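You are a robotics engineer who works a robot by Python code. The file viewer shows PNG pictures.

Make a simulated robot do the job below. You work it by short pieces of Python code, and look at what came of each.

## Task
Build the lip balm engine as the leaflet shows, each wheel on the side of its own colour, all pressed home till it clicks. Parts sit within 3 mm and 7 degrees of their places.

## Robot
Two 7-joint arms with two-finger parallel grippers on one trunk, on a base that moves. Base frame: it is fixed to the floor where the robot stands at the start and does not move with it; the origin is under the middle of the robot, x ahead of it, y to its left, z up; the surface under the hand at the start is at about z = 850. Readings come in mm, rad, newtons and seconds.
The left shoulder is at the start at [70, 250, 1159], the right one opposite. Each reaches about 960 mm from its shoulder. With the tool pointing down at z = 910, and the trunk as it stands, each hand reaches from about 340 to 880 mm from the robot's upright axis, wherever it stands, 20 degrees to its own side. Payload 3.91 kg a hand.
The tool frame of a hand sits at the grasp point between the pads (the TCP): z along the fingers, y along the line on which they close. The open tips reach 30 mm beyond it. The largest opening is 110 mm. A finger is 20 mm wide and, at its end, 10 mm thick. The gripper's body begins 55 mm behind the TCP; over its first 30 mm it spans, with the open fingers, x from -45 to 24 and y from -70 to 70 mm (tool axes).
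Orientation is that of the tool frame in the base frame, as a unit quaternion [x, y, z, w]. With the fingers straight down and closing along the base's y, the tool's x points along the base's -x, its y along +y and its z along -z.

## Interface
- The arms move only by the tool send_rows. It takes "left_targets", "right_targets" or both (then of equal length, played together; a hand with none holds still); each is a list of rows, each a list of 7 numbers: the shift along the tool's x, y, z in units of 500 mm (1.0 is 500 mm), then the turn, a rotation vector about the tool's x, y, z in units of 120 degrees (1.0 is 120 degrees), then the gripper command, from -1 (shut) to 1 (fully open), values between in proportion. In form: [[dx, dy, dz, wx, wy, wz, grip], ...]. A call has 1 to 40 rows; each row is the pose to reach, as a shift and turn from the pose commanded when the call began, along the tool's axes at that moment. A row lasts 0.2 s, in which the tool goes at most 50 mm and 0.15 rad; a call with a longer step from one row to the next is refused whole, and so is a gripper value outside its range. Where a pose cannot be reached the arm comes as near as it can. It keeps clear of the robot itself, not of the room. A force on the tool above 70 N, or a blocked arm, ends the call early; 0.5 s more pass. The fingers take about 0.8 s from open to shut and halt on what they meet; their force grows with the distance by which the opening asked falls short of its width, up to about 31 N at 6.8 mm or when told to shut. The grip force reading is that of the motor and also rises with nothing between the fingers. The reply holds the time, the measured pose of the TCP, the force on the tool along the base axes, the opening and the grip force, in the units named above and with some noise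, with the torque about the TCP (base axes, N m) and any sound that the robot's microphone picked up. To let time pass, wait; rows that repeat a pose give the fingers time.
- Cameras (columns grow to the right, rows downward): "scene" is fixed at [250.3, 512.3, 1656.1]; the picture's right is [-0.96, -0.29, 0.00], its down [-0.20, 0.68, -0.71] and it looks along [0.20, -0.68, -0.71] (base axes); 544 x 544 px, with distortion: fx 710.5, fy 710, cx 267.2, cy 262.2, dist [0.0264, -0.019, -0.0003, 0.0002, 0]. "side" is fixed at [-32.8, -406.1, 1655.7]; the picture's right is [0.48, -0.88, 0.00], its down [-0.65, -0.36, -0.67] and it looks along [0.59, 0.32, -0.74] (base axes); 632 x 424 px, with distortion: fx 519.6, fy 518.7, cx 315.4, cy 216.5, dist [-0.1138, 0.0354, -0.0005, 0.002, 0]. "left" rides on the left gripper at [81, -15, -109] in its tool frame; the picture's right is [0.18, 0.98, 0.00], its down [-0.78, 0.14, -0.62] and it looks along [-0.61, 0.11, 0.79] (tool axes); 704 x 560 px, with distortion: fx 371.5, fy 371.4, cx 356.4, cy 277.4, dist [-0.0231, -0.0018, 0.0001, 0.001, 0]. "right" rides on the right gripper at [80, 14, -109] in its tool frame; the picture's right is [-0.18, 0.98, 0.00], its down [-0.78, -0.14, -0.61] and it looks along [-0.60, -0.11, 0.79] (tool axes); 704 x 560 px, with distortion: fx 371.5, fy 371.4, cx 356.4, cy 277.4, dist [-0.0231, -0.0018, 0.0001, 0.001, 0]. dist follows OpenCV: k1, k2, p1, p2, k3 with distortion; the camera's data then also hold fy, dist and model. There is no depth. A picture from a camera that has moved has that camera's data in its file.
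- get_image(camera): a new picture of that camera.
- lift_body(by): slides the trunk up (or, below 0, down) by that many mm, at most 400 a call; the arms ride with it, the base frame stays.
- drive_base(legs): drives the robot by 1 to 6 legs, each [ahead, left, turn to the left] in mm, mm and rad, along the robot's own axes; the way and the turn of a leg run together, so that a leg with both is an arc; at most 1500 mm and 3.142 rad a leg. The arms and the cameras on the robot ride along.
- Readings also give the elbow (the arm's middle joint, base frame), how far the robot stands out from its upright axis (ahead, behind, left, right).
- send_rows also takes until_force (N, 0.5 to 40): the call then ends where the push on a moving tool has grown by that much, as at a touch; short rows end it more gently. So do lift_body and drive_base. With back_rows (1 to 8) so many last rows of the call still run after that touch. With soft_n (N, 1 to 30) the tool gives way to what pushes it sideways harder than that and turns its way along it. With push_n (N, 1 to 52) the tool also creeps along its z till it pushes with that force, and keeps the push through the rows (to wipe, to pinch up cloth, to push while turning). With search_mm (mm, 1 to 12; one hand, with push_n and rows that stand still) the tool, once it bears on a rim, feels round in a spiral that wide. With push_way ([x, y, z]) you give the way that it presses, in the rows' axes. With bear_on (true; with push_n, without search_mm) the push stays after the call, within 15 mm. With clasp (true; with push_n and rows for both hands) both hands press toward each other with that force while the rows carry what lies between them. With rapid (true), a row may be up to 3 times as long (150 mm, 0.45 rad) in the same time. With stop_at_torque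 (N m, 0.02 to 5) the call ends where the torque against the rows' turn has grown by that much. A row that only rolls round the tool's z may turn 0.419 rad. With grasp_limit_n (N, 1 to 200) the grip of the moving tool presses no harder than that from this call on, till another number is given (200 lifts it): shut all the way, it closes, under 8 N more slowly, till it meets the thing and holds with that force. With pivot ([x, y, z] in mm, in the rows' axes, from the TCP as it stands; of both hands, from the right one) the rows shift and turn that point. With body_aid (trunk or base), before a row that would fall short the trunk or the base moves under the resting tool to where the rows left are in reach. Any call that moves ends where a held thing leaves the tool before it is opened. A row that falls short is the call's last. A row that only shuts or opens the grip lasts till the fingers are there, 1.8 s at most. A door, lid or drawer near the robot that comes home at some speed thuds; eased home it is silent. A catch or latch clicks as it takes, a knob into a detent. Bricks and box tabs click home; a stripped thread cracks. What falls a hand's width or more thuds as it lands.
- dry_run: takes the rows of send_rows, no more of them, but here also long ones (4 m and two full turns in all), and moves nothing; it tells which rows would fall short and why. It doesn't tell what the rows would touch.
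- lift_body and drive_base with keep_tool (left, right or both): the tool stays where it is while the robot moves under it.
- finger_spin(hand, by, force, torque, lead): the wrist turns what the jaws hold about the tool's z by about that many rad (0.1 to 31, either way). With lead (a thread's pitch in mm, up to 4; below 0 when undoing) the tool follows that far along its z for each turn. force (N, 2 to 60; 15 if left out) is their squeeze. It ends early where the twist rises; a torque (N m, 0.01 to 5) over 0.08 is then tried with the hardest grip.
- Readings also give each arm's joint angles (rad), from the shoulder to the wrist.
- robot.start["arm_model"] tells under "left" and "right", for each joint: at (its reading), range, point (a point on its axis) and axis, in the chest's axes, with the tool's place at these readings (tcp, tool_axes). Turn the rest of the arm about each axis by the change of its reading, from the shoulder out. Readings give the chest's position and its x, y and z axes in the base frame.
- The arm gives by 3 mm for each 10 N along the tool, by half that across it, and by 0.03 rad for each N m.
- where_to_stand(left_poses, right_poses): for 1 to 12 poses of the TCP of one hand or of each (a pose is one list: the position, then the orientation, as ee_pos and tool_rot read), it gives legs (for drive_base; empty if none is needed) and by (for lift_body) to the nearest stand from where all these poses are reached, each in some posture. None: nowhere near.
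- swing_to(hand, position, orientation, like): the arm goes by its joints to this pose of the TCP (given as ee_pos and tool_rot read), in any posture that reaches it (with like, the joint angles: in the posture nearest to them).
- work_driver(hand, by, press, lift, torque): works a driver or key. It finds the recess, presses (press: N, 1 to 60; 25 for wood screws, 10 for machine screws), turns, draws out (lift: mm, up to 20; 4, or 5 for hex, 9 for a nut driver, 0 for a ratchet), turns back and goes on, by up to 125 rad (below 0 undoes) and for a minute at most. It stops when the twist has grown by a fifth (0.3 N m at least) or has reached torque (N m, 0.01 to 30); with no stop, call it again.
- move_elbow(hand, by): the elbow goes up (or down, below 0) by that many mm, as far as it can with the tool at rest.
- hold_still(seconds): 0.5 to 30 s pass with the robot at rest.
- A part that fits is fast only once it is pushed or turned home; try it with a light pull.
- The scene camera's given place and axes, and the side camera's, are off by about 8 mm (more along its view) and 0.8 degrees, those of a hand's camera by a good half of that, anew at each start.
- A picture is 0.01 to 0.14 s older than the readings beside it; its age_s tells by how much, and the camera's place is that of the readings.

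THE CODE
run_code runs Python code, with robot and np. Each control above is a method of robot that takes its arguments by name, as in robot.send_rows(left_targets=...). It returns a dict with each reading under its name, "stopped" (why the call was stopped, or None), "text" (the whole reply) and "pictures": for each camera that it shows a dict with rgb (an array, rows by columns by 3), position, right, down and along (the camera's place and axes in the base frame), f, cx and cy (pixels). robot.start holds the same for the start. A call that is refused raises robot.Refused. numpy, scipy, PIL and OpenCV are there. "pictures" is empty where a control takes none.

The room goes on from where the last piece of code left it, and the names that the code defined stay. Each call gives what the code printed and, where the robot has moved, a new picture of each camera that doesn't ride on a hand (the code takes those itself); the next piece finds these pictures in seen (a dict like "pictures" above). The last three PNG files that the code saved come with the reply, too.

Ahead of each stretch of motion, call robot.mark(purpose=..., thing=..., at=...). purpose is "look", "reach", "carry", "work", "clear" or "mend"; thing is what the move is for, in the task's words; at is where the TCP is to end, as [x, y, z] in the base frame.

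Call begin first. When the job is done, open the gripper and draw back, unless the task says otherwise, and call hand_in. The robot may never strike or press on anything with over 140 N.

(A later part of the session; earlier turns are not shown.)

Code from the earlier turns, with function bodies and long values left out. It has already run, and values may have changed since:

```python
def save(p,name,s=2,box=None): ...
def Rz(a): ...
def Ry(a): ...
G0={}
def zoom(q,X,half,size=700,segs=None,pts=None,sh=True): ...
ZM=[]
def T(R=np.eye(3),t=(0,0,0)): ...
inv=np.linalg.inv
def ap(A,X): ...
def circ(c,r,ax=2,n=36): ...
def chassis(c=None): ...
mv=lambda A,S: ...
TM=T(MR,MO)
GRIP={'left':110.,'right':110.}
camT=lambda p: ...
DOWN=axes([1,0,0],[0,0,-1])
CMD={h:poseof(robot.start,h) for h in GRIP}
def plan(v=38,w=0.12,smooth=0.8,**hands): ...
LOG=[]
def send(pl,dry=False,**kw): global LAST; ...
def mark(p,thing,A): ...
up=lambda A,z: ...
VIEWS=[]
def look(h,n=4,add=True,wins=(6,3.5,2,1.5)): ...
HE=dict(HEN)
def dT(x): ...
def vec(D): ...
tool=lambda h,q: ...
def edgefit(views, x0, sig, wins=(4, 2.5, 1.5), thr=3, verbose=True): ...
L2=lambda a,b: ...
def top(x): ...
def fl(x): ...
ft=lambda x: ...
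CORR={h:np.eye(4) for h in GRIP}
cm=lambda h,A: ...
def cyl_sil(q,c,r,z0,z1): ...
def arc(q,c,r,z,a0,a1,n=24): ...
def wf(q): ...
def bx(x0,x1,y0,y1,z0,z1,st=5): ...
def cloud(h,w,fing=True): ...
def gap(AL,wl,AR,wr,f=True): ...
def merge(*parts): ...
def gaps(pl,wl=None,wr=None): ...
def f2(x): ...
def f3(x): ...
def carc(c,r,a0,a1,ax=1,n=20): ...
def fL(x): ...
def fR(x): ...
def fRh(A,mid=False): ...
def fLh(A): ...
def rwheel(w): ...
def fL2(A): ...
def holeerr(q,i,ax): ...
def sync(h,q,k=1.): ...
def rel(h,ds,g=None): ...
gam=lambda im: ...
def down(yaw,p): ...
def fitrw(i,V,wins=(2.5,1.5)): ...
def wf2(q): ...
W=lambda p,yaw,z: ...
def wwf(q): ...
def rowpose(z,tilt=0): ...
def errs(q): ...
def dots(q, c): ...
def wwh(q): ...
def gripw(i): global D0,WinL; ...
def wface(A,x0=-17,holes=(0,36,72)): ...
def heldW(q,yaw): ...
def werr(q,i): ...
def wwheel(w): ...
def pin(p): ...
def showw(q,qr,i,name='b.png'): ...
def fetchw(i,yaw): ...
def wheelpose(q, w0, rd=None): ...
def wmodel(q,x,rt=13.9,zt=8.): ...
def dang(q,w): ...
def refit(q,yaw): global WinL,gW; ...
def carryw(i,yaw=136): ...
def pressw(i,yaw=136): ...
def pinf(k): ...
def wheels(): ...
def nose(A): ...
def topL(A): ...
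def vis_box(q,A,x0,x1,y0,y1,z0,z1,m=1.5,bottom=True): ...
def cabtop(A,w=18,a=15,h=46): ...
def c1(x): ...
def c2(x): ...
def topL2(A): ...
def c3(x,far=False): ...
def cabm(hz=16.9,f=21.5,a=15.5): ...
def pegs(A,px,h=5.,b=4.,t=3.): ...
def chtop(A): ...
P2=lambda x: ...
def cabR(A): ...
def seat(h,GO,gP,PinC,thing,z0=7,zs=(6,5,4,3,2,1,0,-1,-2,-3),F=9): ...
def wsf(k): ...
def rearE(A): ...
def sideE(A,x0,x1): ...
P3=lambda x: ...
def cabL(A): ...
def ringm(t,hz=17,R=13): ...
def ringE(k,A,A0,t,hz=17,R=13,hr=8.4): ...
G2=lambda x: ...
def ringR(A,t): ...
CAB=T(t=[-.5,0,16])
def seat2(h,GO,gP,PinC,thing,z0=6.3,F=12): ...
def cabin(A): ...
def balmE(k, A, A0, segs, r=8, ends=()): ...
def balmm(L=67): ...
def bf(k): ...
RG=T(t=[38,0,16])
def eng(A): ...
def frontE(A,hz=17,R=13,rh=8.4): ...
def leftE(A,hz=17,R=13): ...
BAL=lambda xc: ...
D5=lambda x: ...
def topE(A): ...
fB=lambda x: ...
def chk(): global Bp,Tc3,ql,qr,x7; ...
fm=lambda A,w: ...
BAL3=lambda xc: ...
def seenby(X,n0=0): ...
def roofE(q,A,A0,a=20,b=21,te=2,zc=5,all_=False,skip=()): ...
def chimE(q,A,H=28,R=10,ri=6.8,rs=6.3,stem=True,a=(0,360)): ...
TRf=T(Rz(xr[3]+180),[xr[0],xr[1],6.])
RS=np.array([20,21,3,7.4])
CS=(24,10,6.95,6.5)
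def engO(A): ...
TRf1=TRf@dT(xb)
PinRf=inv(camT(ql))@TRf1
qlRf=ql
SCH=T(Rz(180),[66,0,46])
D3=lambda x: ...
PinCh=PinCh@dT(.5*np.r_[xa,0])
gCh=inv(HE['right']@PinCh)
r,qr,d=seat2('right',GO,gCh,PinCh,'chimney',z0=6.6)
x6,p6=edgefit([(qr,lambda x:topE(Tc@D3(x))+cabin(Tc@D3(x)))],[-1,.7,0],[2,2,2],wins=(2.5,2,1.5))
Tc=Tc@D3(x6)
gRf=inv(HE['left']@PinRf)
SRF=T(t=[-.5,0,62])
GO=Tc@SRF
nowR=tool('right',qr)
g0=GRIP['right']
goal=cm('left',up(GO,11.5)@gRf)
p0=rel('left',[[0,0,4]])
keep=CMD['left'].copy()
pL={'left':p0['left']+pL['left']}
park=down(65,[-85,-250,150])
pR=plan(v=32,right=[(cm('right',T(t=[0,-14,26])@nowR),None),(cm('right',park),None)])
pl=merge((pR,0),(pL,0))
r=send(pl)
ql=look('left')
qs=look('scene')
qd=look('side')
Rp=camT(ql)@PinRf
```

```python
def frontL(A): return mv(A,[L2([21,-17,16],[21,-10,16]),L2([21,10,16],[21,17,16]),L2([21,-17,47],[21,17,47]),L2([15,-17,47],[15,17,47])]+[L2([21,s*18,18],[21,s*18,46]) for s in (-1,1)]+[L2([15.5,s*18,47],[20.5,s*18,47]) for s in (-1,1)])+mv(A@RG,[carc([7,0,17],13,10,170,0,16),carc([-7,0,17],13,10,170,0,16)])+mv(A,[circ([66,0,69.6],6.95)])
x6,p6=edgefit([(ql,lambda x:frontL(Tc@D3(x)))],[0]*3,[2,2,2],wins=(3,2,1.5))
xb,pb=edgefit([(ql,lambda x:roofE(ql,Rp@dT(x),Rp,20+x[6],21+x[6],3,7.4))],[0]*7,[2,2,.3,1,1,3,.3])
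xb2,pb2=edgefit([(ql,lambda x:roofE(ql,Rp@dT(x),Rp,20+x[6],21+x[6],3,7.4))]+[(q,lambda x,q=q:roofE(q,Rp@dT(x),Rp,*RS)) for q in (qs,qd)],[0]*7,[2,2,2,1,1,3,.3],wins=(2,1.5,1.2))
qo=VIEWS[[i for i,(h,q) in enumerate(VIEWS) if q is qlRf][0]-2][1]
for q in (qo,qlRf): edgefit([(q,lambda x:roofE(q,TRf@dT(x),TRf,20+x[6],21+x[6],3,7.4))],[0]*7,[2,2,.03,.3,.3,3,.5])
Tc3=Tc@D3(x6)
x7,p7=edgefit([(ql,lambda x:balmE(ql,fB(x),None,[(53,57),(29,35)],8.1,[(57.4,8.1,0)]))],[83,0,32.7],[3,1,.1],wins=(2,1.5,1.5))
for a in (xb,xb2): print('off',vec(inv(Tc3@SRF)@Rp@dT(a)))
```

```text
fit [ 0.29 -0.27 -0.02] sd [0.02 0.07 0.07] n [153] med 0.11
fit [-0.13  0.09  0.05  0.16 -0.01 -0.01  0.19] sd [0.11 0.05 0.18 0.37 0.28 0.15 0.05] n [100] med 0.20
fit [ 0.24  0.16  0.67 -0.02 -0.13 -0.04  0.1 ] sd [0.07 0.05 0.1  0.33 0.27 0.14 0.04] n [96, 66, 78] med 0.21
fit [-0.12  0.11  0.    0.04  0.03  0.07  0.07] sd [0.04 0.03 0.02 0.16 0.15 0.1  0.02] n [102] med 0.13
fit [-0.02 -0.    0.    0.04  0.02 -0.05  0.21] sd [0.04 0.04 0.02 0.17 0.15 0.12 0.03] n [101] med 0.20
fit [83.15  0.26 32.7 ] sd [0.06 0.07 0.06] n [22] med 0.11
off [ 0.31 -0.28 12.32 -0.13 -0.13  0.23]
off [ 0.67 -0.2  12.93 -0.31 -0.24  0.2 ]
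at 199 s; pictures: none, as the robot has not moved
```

```python
Tc=Tc3; GO=Tc@SRF
PinRf=PinRf@dT((xb[:6]+xb2[:6])/2); gRf=inv(HE['left']@PinRf)
sync('left',ql,.7)
r,ql,d=seat2('left',GO,gRf,PinRf,'roof',z0=7.0)
qs=look('scene'); qd=look('side')
x6,p6=edgefit([(ql,lambda x:frontL(Tc@D3(x)))],[d[0],d[1],0],[2,2,2],wins=(4,2,1.5)); Tc3=Tc@D3(x6); Rp=Tc3@SRF
ZM.clear()
save(np.hstack([gam(zoom(ql,ap(Tc,[25,0,50]),55,800,segs=roofE(ql,Rp,Rp,*RS)+frontL(Tc3))),gam(zoom(ql,ap(Tc,[25,0,50]),55,800))]),'a.png',1)
save(np.hstack([zoom(q,ap(Tc,[25,0,45]),70,700,segs=roofE(q,Rp,Rp,*RS)) for q in (qs,qd)]),'b.png',1)
```

```text
left corr [-0.28 -0.38  0.56  0.15  0.12  0.15]
t 200.5 stopped: None {"left joints allow a turn about the tool's z of": [2.793, -3.316]}
  left mat [-100.52   37.45  102.49] F [0.1, -0.7, 0.6] Tq [-0.01, -0.01, 0.01] w 40.6 gf 20.5 err [-0.99 -0.31 -0.73] [0.1  0.5  0.48]
grid n 539 med px 0.063 inl 0.98 [-86.88 -39.14 213.93]
left vs predicted [-0.08  0.26 -0.43] [-0.01  0.01  0.04]
off [-0.01  0.14  7.02 -0.21 -0.16  0.24]
t 211.5 stopped: stopped in row 3 (left hand): it sank and bears again, or is held from two sides; the commanded pose is now the measured one {'left_mean force': [0.24, 0.77, 7.76], 'right_mean force': [-0.02, 0.06, -0.01], "left joints allow a turn about the tool's z of": [2.793, -3.316], 'the left tool went since the first touch': [1.0, 3.0, -8.7], 'heard': 'snap', 'stopped in row 3 (left hand)': 'it sank and bears again, or is held from two sides; the commanded pose is now the measured one'}
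  left mat [-100.09   41.95   93.99] F [0.0, -0.2, -0.5] Tq [0.01, -0.04, -0.02] w 40.6 gf 20.8 err [ 0.91  3.79 -9.23] [-0.36  0.17 -0.09]
grid n 492 med px 0.057 inl 0.97 [-88.51 -35.84 204.03]
left vs predicted [-0.58 -1.26  0.39] [ 0.07 -0.02 -0.01]
left corr [-1.23 -0.08 -0.54  0.03  0.06 -0.06]
end [-2.72 -0.03 -3.33  0.08 -0.46 -0.3 ] HEARD snap
fit [-2.44  0.69 -0.85] sd [0.03 0.1  0.11] n [104] med 0.21
at 212 s; pictures: scene, side, a.png, b.png
```

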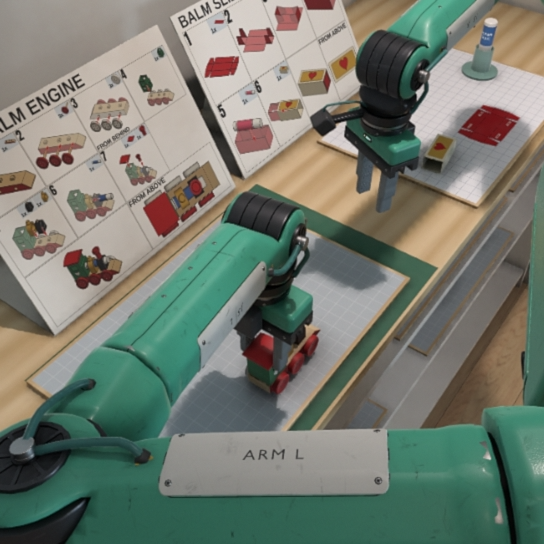

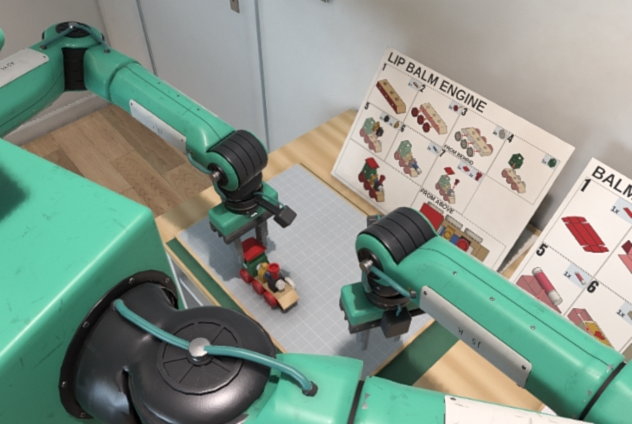

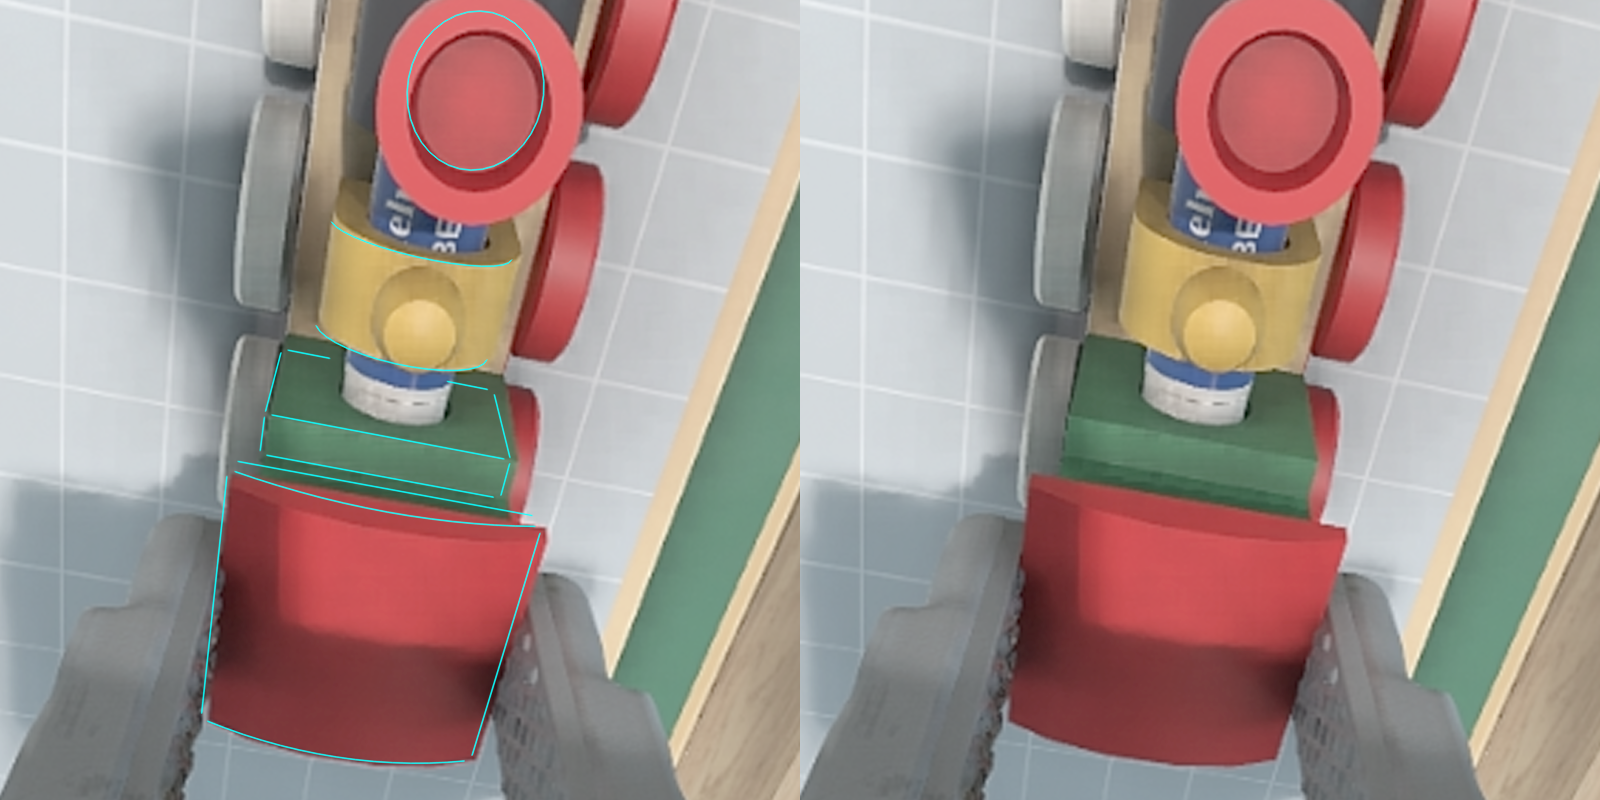

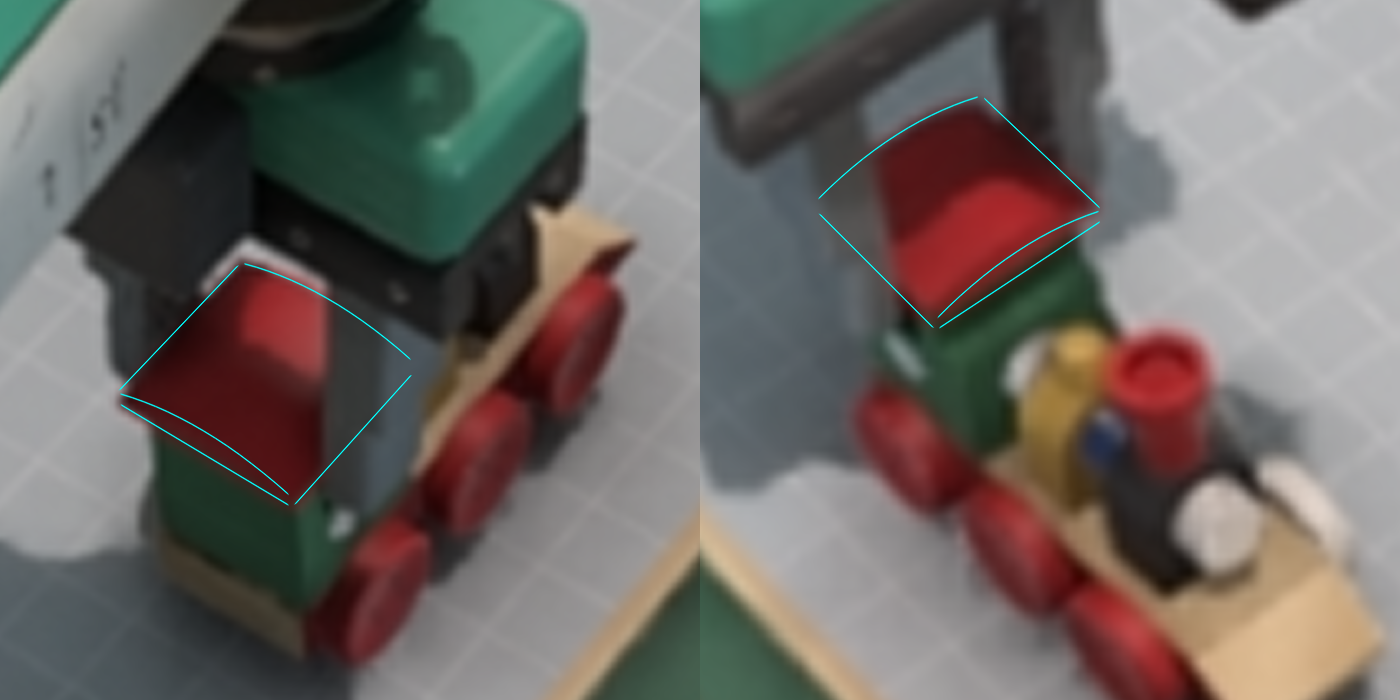

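```python
Ttilt=Tc@T(t=[-7.5,0,0])@T(Ry(-3.3))@T(t=[7.5,0,0])
def noseE(A): return mv(A,[L2([104,-17,1],[104,17,1]),L2([89,18,15],[103,18,2])])
x6,p6=edgefit([(ql,lambda x:frontL(Ttilt@dT(x)))],[0]*6,[2,2,1,1,3,2],wins=(4,3,2,1.5)); Tc3=Ttilt@dT(x6)
x6,p6=edgefit([(ql,lambda x:frontL(Tc3@dT(x))),(qs,lambda x:noseE(Tc3@dT(x))[:1]+rearE(Tc3@dT(x))[:2]),(qd,lambda x:noseE(Tc3@dT(x))+chimE(qd,Tc3@dT(x)@T(t=[66,0,45.6]),*CS,stem=False)[1:])],[0]*6,[2,2,1,1,3,2],wins=(2,1.5)); Tc3=Tc3@dT(x6)
print('engine vs level',vec(inv(Tc)@Tc3))
Rp=Tc3@SRF
xb2,pb2=edgefit([(ql,lambda x:roofE(ql,Rp@dT(x),Rp,20+x[6],21+x[6],3,7.4))]+[(q,lambda x,q=q:roofE(q,Rp@dT(x),Rp,*RS)) for q in (qs,qd)],[0]*7,[2,2,2,3,3,3,.3],wins=(2.5,1.5,1.2))
x7,p7=edgefit([(ql,lambda x:balmE(ql,fB(x),None,[(53,57),(29,35)],8.1,[(57.4,8.1,0)]))],[83,0,32.7],[3,1,.1],wins=(2,1.5,1.5))
print('roof in hand change',vec(inv(camT(ql)@PinRf)@Rp@dT(xb2)))
ZM.clear()
save(np.hstack([gam(zoom(ql,ap(Tc,[25,0,50]),55,800,segs=roofE(ql,Rp,Rp,*RS)+frontL(Tc3))),gam(zoom(ql,ap(Tc,[25,0,50]),55,800))]),'a.png',1)
save(np.hstack([zoom(q,ap(Tc,[35,0,40]),75,700,segs=roofE(q,Rp,Rp,*RS)+mv(Tc3,chassis()[:7])+chimE(q,Tc3@SCH,*CS)) for q in (qs,qd)]),'b.png',1)
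```

```text
fit [ 2.89 -0.17  0.77 -0.21 -1.79 -0.5 ] sd [0.16 0.12 0.17 0.13 0.1  0.08] n [153] med 0.17
fit [-0.04  0.   -0.07  0.07  0.02  0.06] sd [0.08 0.11 0.09 0.12 0.06 0.08] n [149, 55, 51] med 0.17
engine vs level [ 2.79 -0.17  1.3  -0.13 -5.07 -0.44]
fit [-0.16 -0.04  0.06  0.27  0.3   0.08  0.05] sd [0.07 0.03 0.09 0.3  0.24 0.13 0.03] n [92, 61, 77] med 0.20
fit [83.16  0.43 32.7 ] sd [0.07 0.07 0.06] n [20] med 0.19
roof in hand change [-0.09 -0.01  4.38  0.07 -4.31 -0.05]
at 212 s; pictures: a.png, b.png
```

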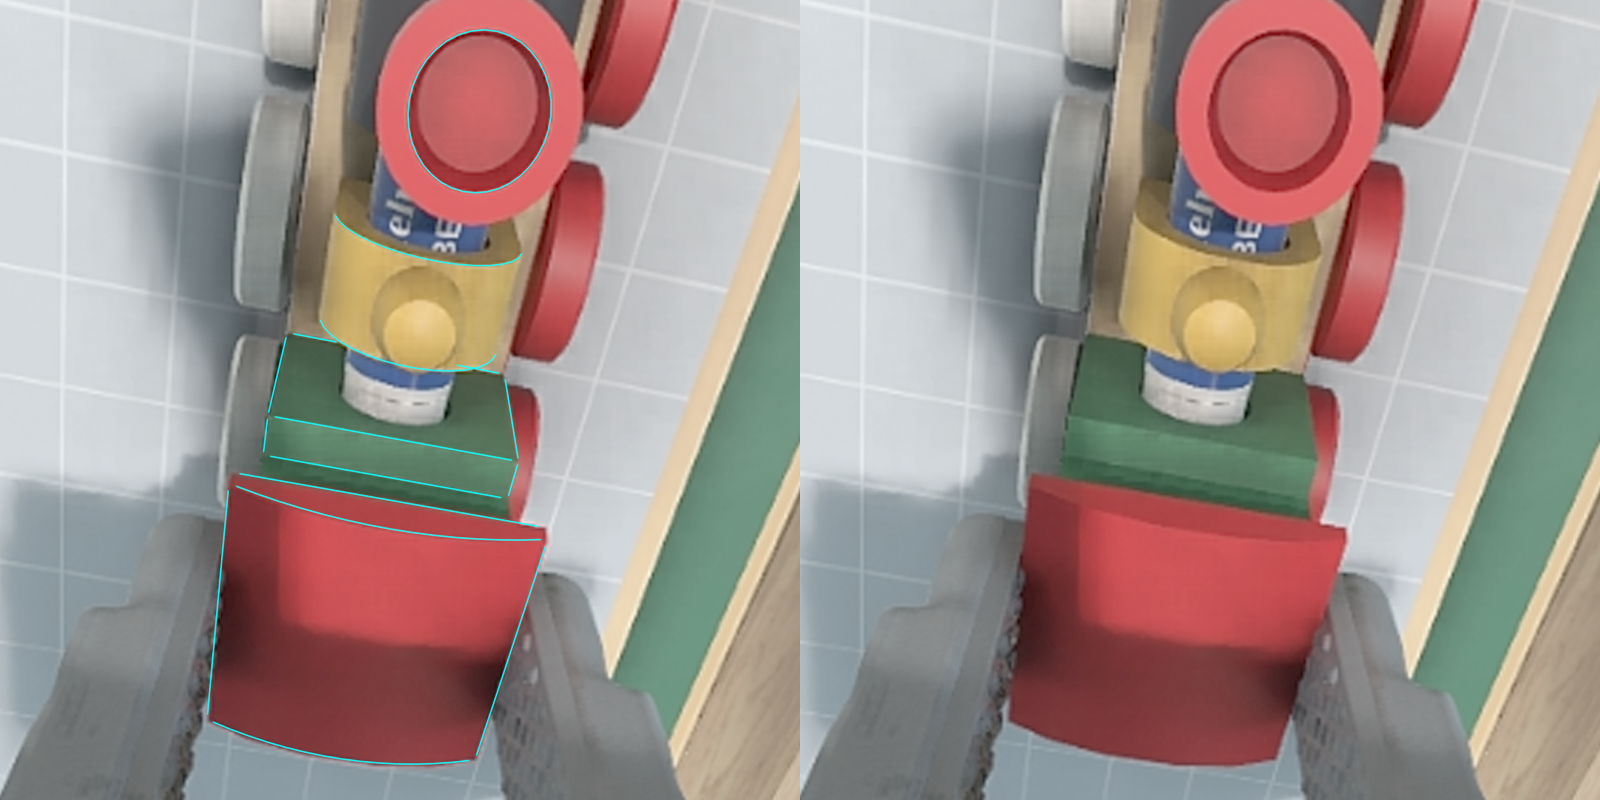

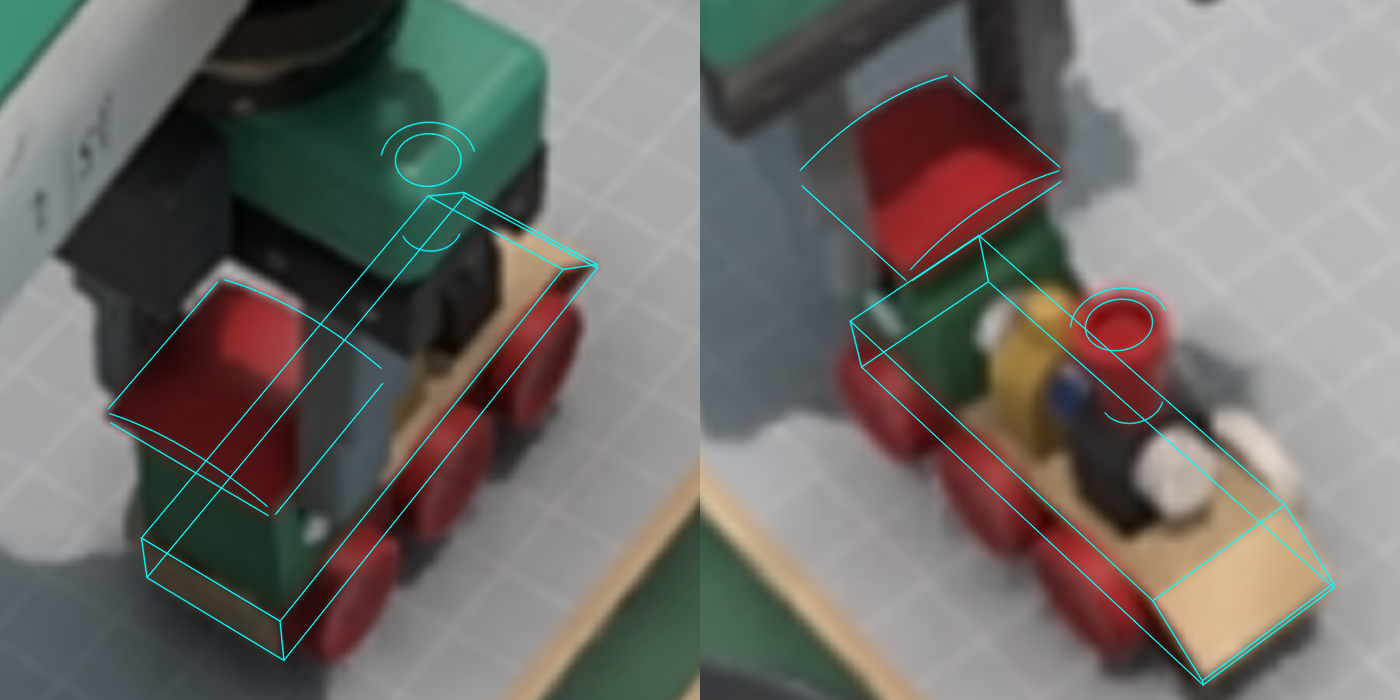

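```python
sync('left',ql,1.)
Lv_=Tc@T(Rz(-.44),[3.5,-.15,-.2]); H0=inv(Tc3)@tool('left',ql)
goal=cm('left',Lv_@H0)
pl=plan(v=3,w=.03,left=[(goal,None)]); print(len(pl['left']))
mark('mend','lip balm engine',goal)
r=send(pl)
ql=look('left'); qs=look('scene'); qd=look('side')
def fitall(A,ql,use=True):
    x6,p6=edgefit([(ql,lambda x:frontL(A@dT(x)))],[0]*6,[2,2,1,1,3,2],wins=(4,3,2,1.5)); B=A@dT(x6)
    x6,p6=edgefit([(ql,lambda x:frontL(B@dT(x))),(qs,lambda x:noseE(B@dT(x))[:1]+rearE(B@dT(x))[:2]),(qd,lambda x:noseE(B@dT(x))+chimE(qd,B@dT(x)@T(t=[66,0,45.6]),*CS,stem=False)[1:])],[0]*6,[2,2,1,1,3,2],wins=(2,1.5))
    return B@dT(x6)
Tc3=fitall(tool('left',ql)@inv(H0),ql); print('engine vs level',vec(inv(Tc)@Tc3))
x7,p7=edgefit([(ql,lambda x:balmE(ql,fB(x),None,[(53,57),(29,35)],8.1,[(57.4,8.1,0)]))],[83,0,32.7],[3,1,.1],wins=(2,1.5,1.5))
Rp=Tc3@SRF; ZM.clear()
save(np.hstack([gam(zoom(ql,ap(Tc,[35,0,50]),65,800,segs=roofE(ql,Rp,Rp,*RS)+frontL(Tc3))),gam(zoom(ql,ap(Tc,[35,0,50]),65,800))]),'a.png',1)
```

```text
left corr [-1.23 -0.08 -0.54  0.03  0.06 -0.06]
4
t 212.6 stopped: None {"left joints allow a turn about the tool's z of": [2.793, -3.316]}
  left mat [-100.07   32.84   91.49] F [0.4, -1.3, 2.4] Tq [-0.01, -0.02, 0.0] w 40.6 gf 21.3 err [-0.17 -0.88 -1.38] [ 0.05 -0.02 -0.02]
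grid n 535 med px 0.059 inl 0.97 [-89.07 -54.04 196.22]
left vs predicted [-0.03 -0.2   1.51] [ 0.11 -0.04  0.03]
fit [ 0.14  0.08 -0.07  0.14 -0.17  0.1 ] sd [0.13 0.08 0.15 0.11 0.08 0.08] n [140] med 0.13
fit [-0.07  0.01 -0.05  0.04  0.05  0.01] sd [0.07 0.08 0.09 0.1  0.06 0.08] n [141, 55, 56] med 0.19
engine vs level [ 4.13 -0.06  0.26  0.26 -0.13 -0.33]
fit [83.15  0.37 32.7 ] sd [0.07 0.08 0.06] n [18] med 0.19
at 213 s; pictures: scene, side, a.png
```

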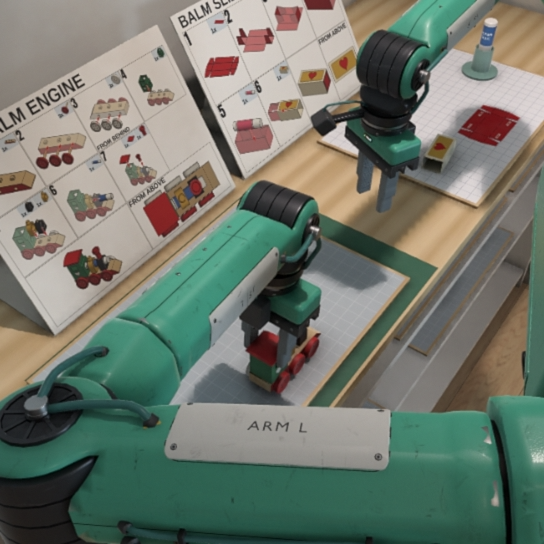

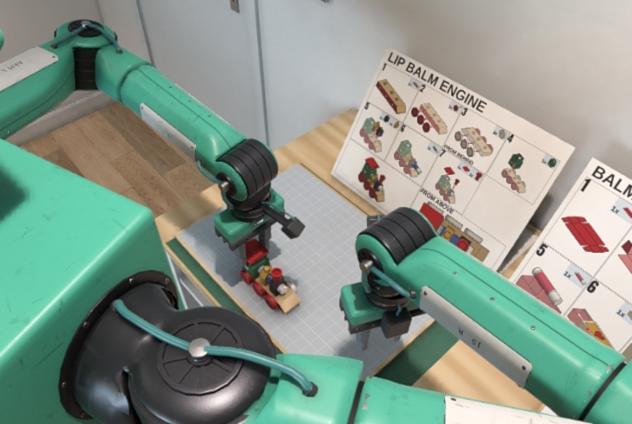

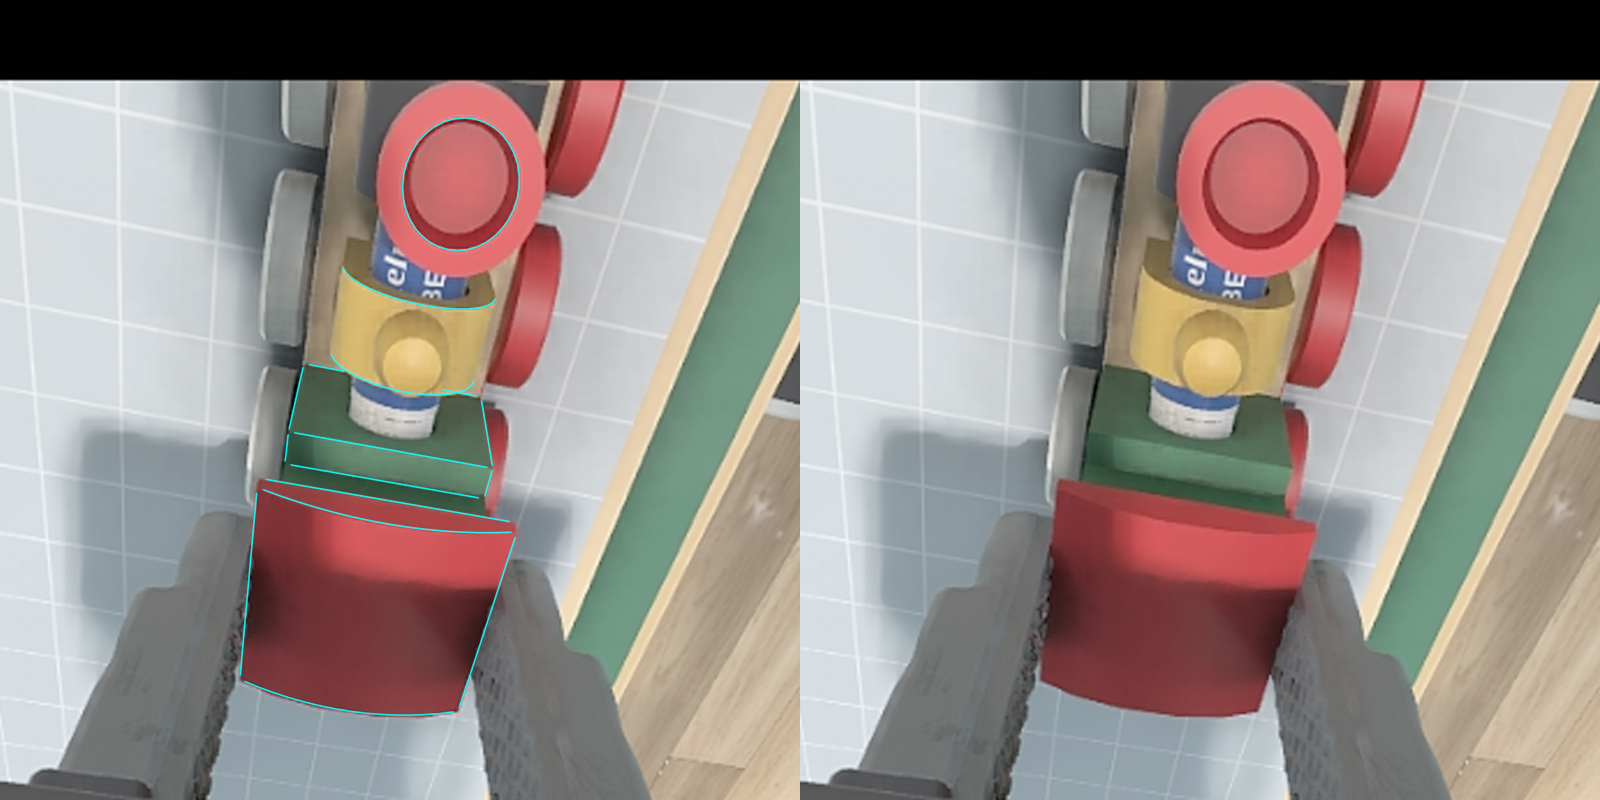

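```python
nowL=tool('left',ql)
parkL=Tc3@T(Ry(-24)@DOWN,[-70,5,185])
mark('clear','roof',cm('left',parkL))
g0=GRIP['left']; GRIP['left']=66
pl=plan(v=28,left=[(cm('left',T(t=[0,4,32])@nowL),None),(cm('left',parkL),None)])
pl={'left':[(CMD['left'],66)]+pl['left']}
print(parkL[:3,2],parkL[:3,3]); send(pl,dry=True)
r=send(pl)
ql=look('left'); qs=look('scene'); qd=look('side')
Tc3=fitall(Tc3,ql) if False else Tc3
ZM.clear()
save(gam(zoom(ql,ap(Tc3,[40,0,35]),75,1000)),'a.png',1)
save(np.hstack([zoom(q,ap(Tc3,[40,0,30]),80,800) for q in (qs,qd)]),'b.png',1)
```

```text
[ 0.01 -0.41 -0.91] [-96.3  103.07 193.23]
every row is in reach
t 215.4 stopped: None {"left joints allow a turn about the tool's z of": [2.443, -3.491]}
  left mat [-95.78 103.47 191.49] F [-0.7, 0.5, -0.1] Tq [-0.01, -0.03, 0.01] w 65.9 gf 0.1 err [ 0.12 -1.04 -1.73] [-0.26  0.1   0.12]
grid n 890 med px 0.079 inl 0.99 [-85.8   79.15 324.9 ]
left vs predicted [ 0.33 -0.    0.91] [ 0.07 -0.01  0.05]
at 215 s; pictures: scene, side, a.png, b.png
```

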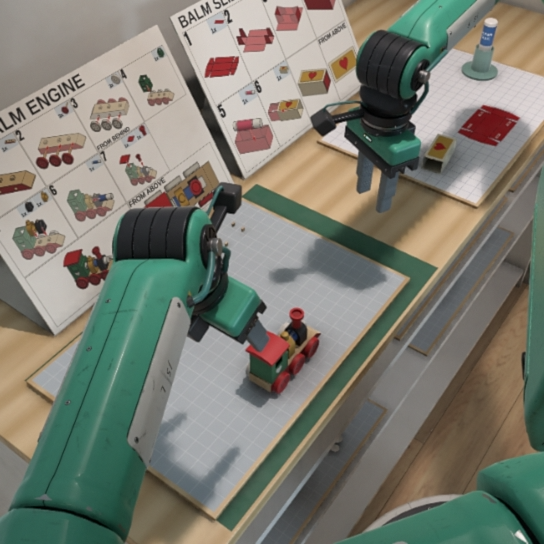

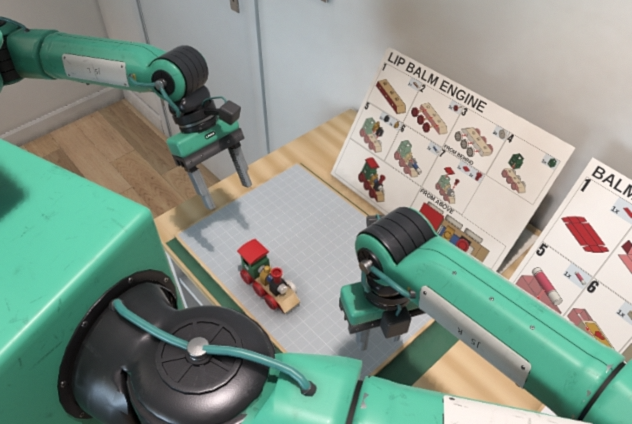

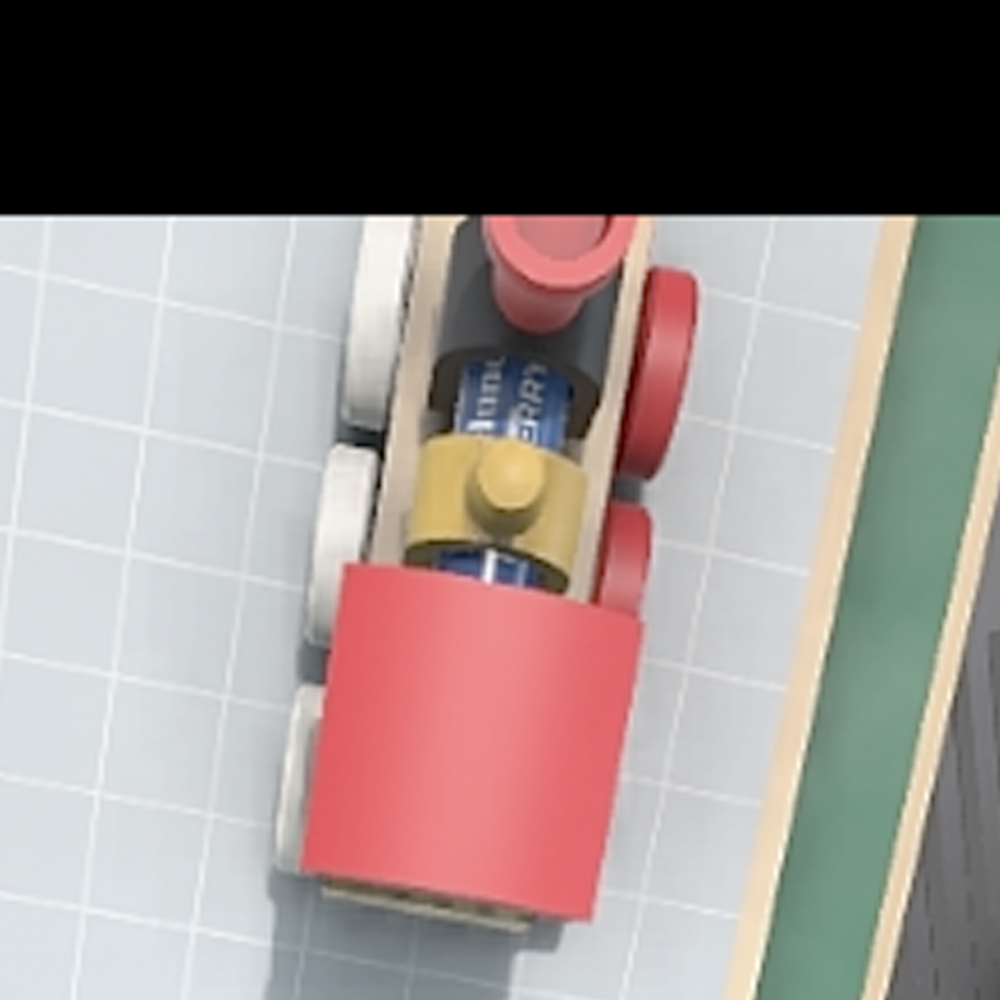

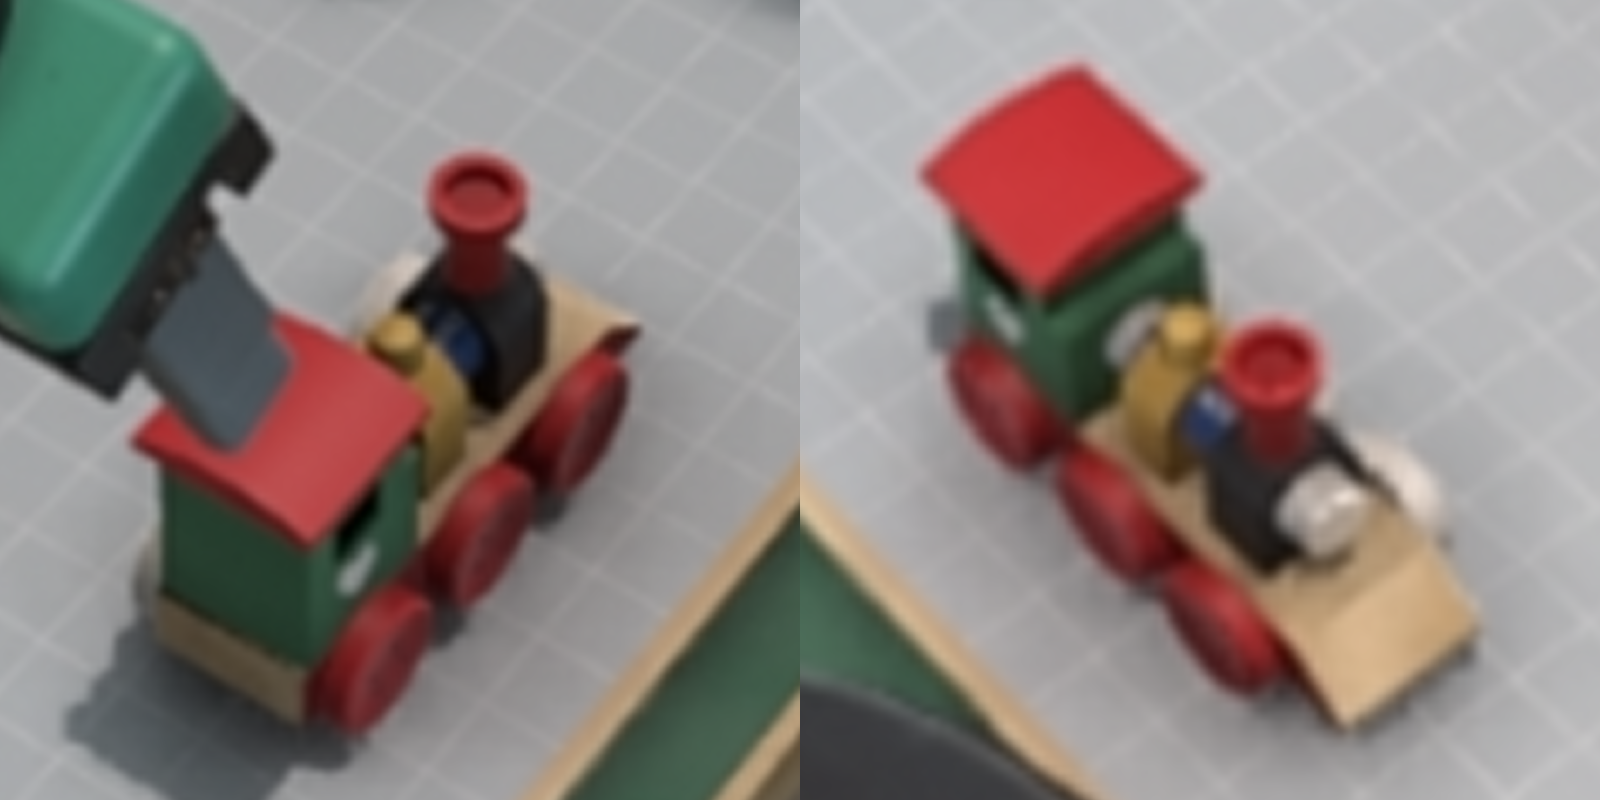

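```python
xf,_=edgefit([(ql,lambda x:roofE(ql,Tc3@dT(x)@SRF,Tc3@SRF,*RS)+mv(Tc3@dT(x)@RG,[carc([7,0,17],13,10,170,0,16),carc([-7,0,17],13,10,170,0,16)])),(qs,lambda x:rearE(Tc3@dT(x))[:2]),(qd,lambda x:noseE(Tc3@dT(x))+roofE(qd,Tc3@dT(x)@SRF,Tc3@SRF,*RS))],[0]*6,[2,2,1,1,1,2],wins=(2,1.5)); TF=Tc3@dT(xf)
def full(q): return roofE(q,TF@SRF,TF@SRF,*RS)+mv(TF,wheels())+chimE(q,TF@T(t=[66,0,45.6]),*CS)+mv(TF@T(Rz(180),[83.2,0,32.7]),[circ([.5,0,0],8,0)])+noseE(TF)
ZM.clear()
save(np.hstack([gam(zoom(q,ap(TF,[40,0,30]),75,650,segs=full(q))) for q in (ql,qs,qd)]),'a.png',1)
save(np.hstack([G0['scene']['rgb'],qs['rgb']]),'b.png',1.5)
save(np.hstack([G0['side']['rgb'],qd['rgb']]),'c.png',1.4)
print([(L['t'],L['heard']) for L in LOG if L.get('heard')])
```

```text
fit [-0.2   0.11  0.03 -0.1   0.17  0.14] sd [0.13 0.27 0.15 0.25 0.13 0.15] n [123, 44, 123] med 0.18
[(63.9, 'snap'), (76.8, 'snap'), (86.7, 'snap'), (134.4, 'snap'), (147.6, 'snap'), (162.6, 'snap'), (195.1, 'snap'), (211.5, 'snap')]
at 215 s; pictures: a.png, b.png, c.png
```

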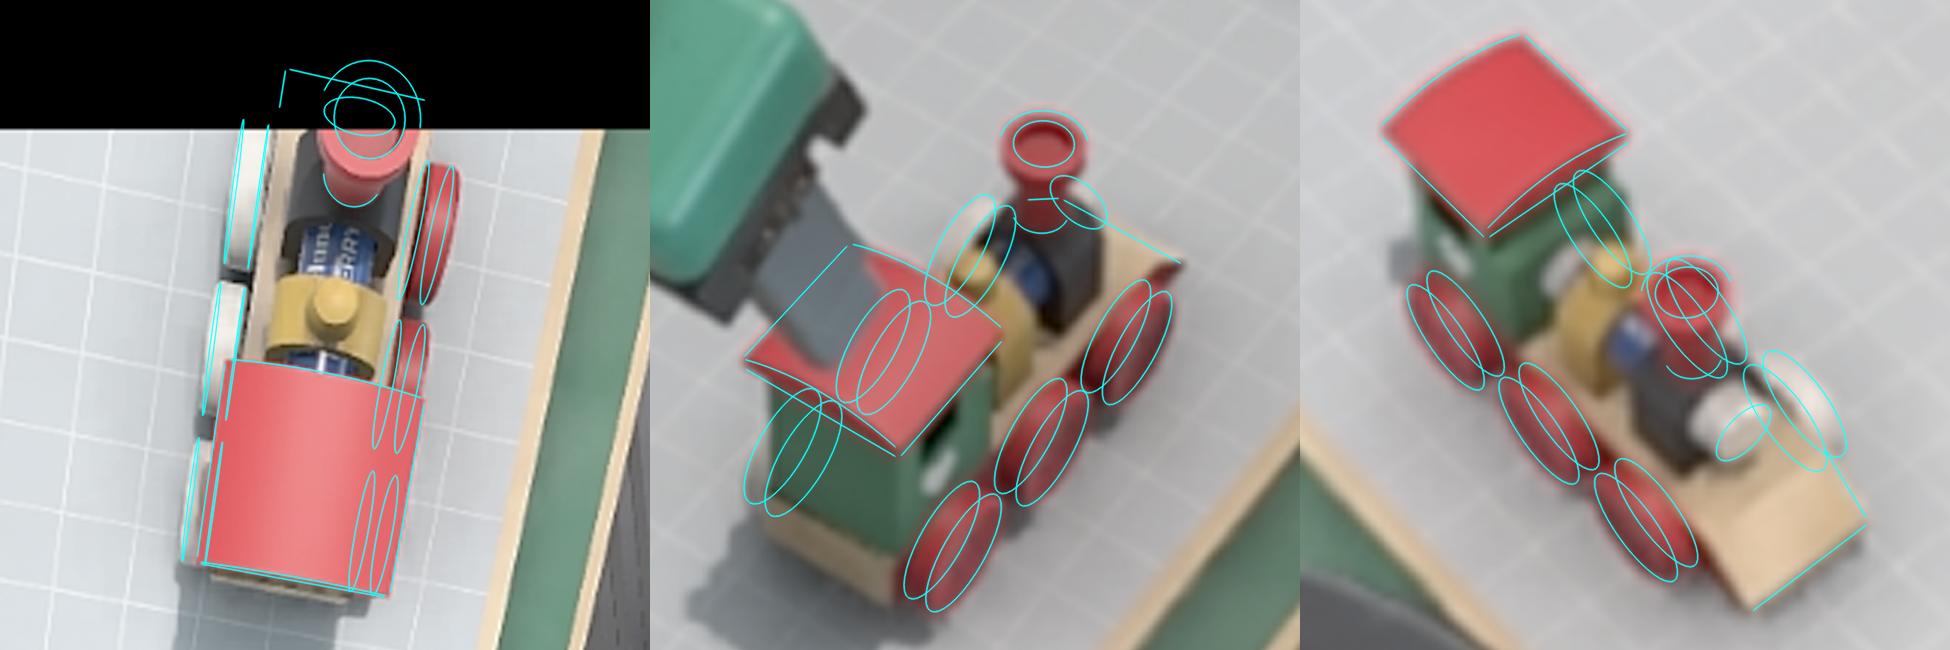

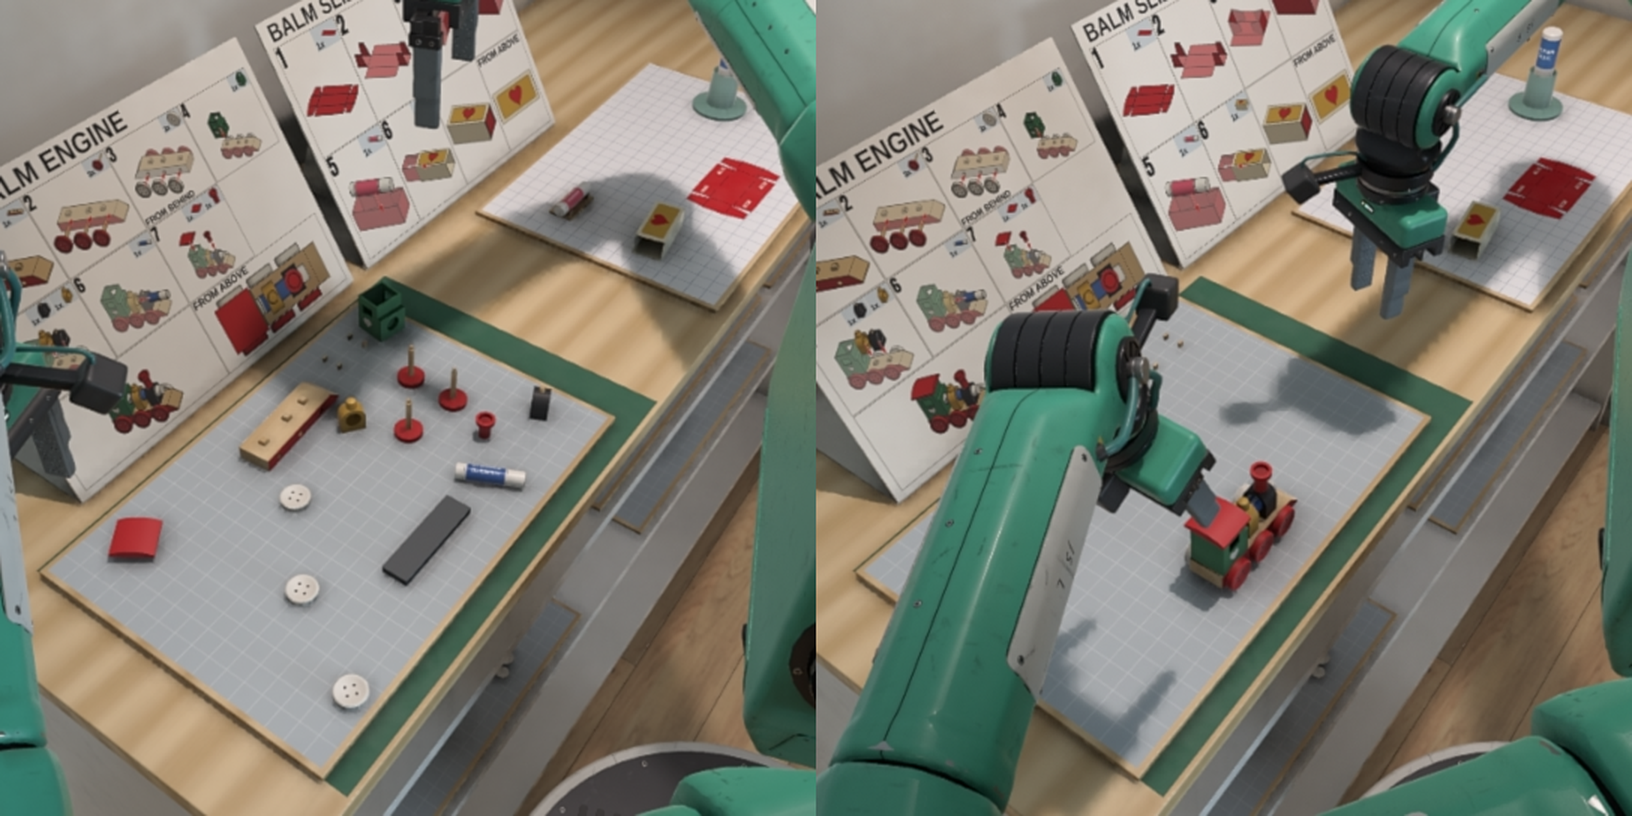

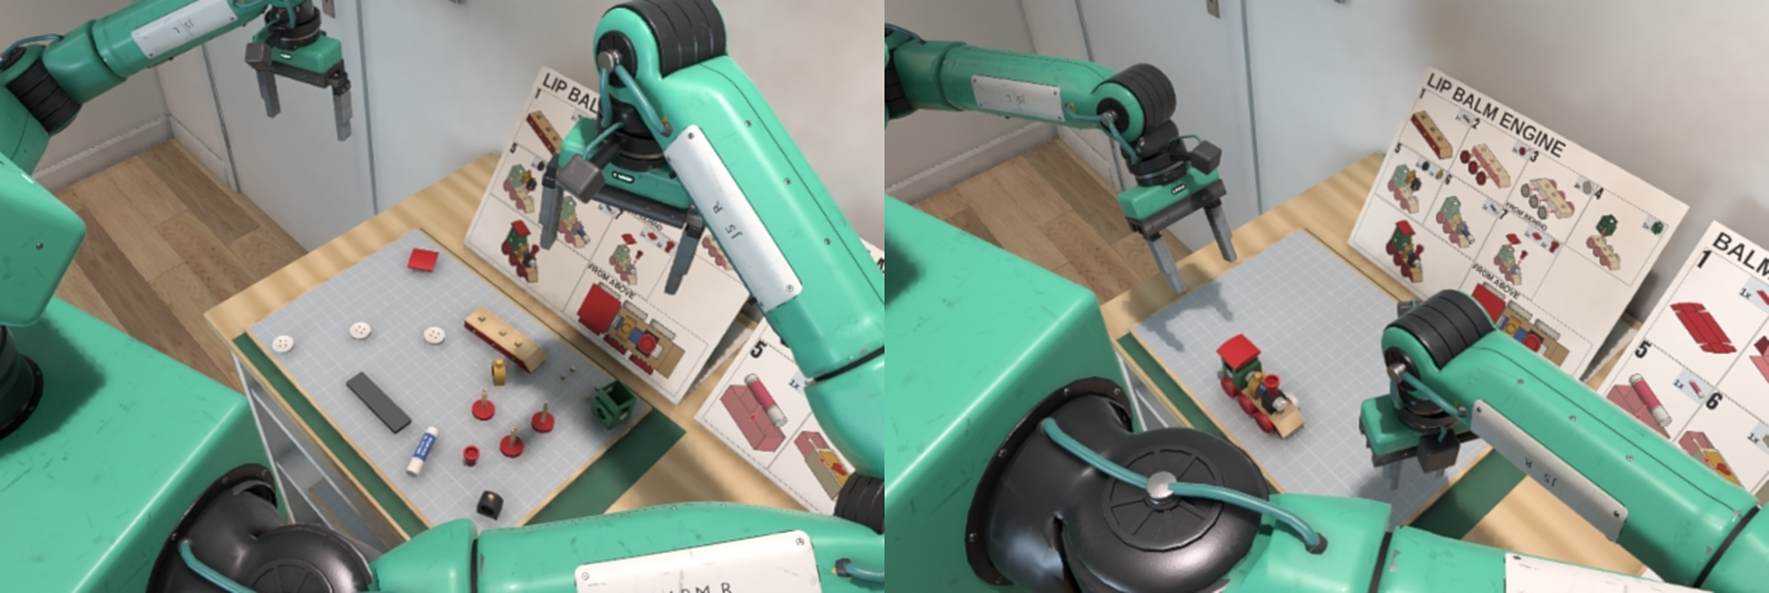

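Request:
hand_in()

```text
Handed in.
```

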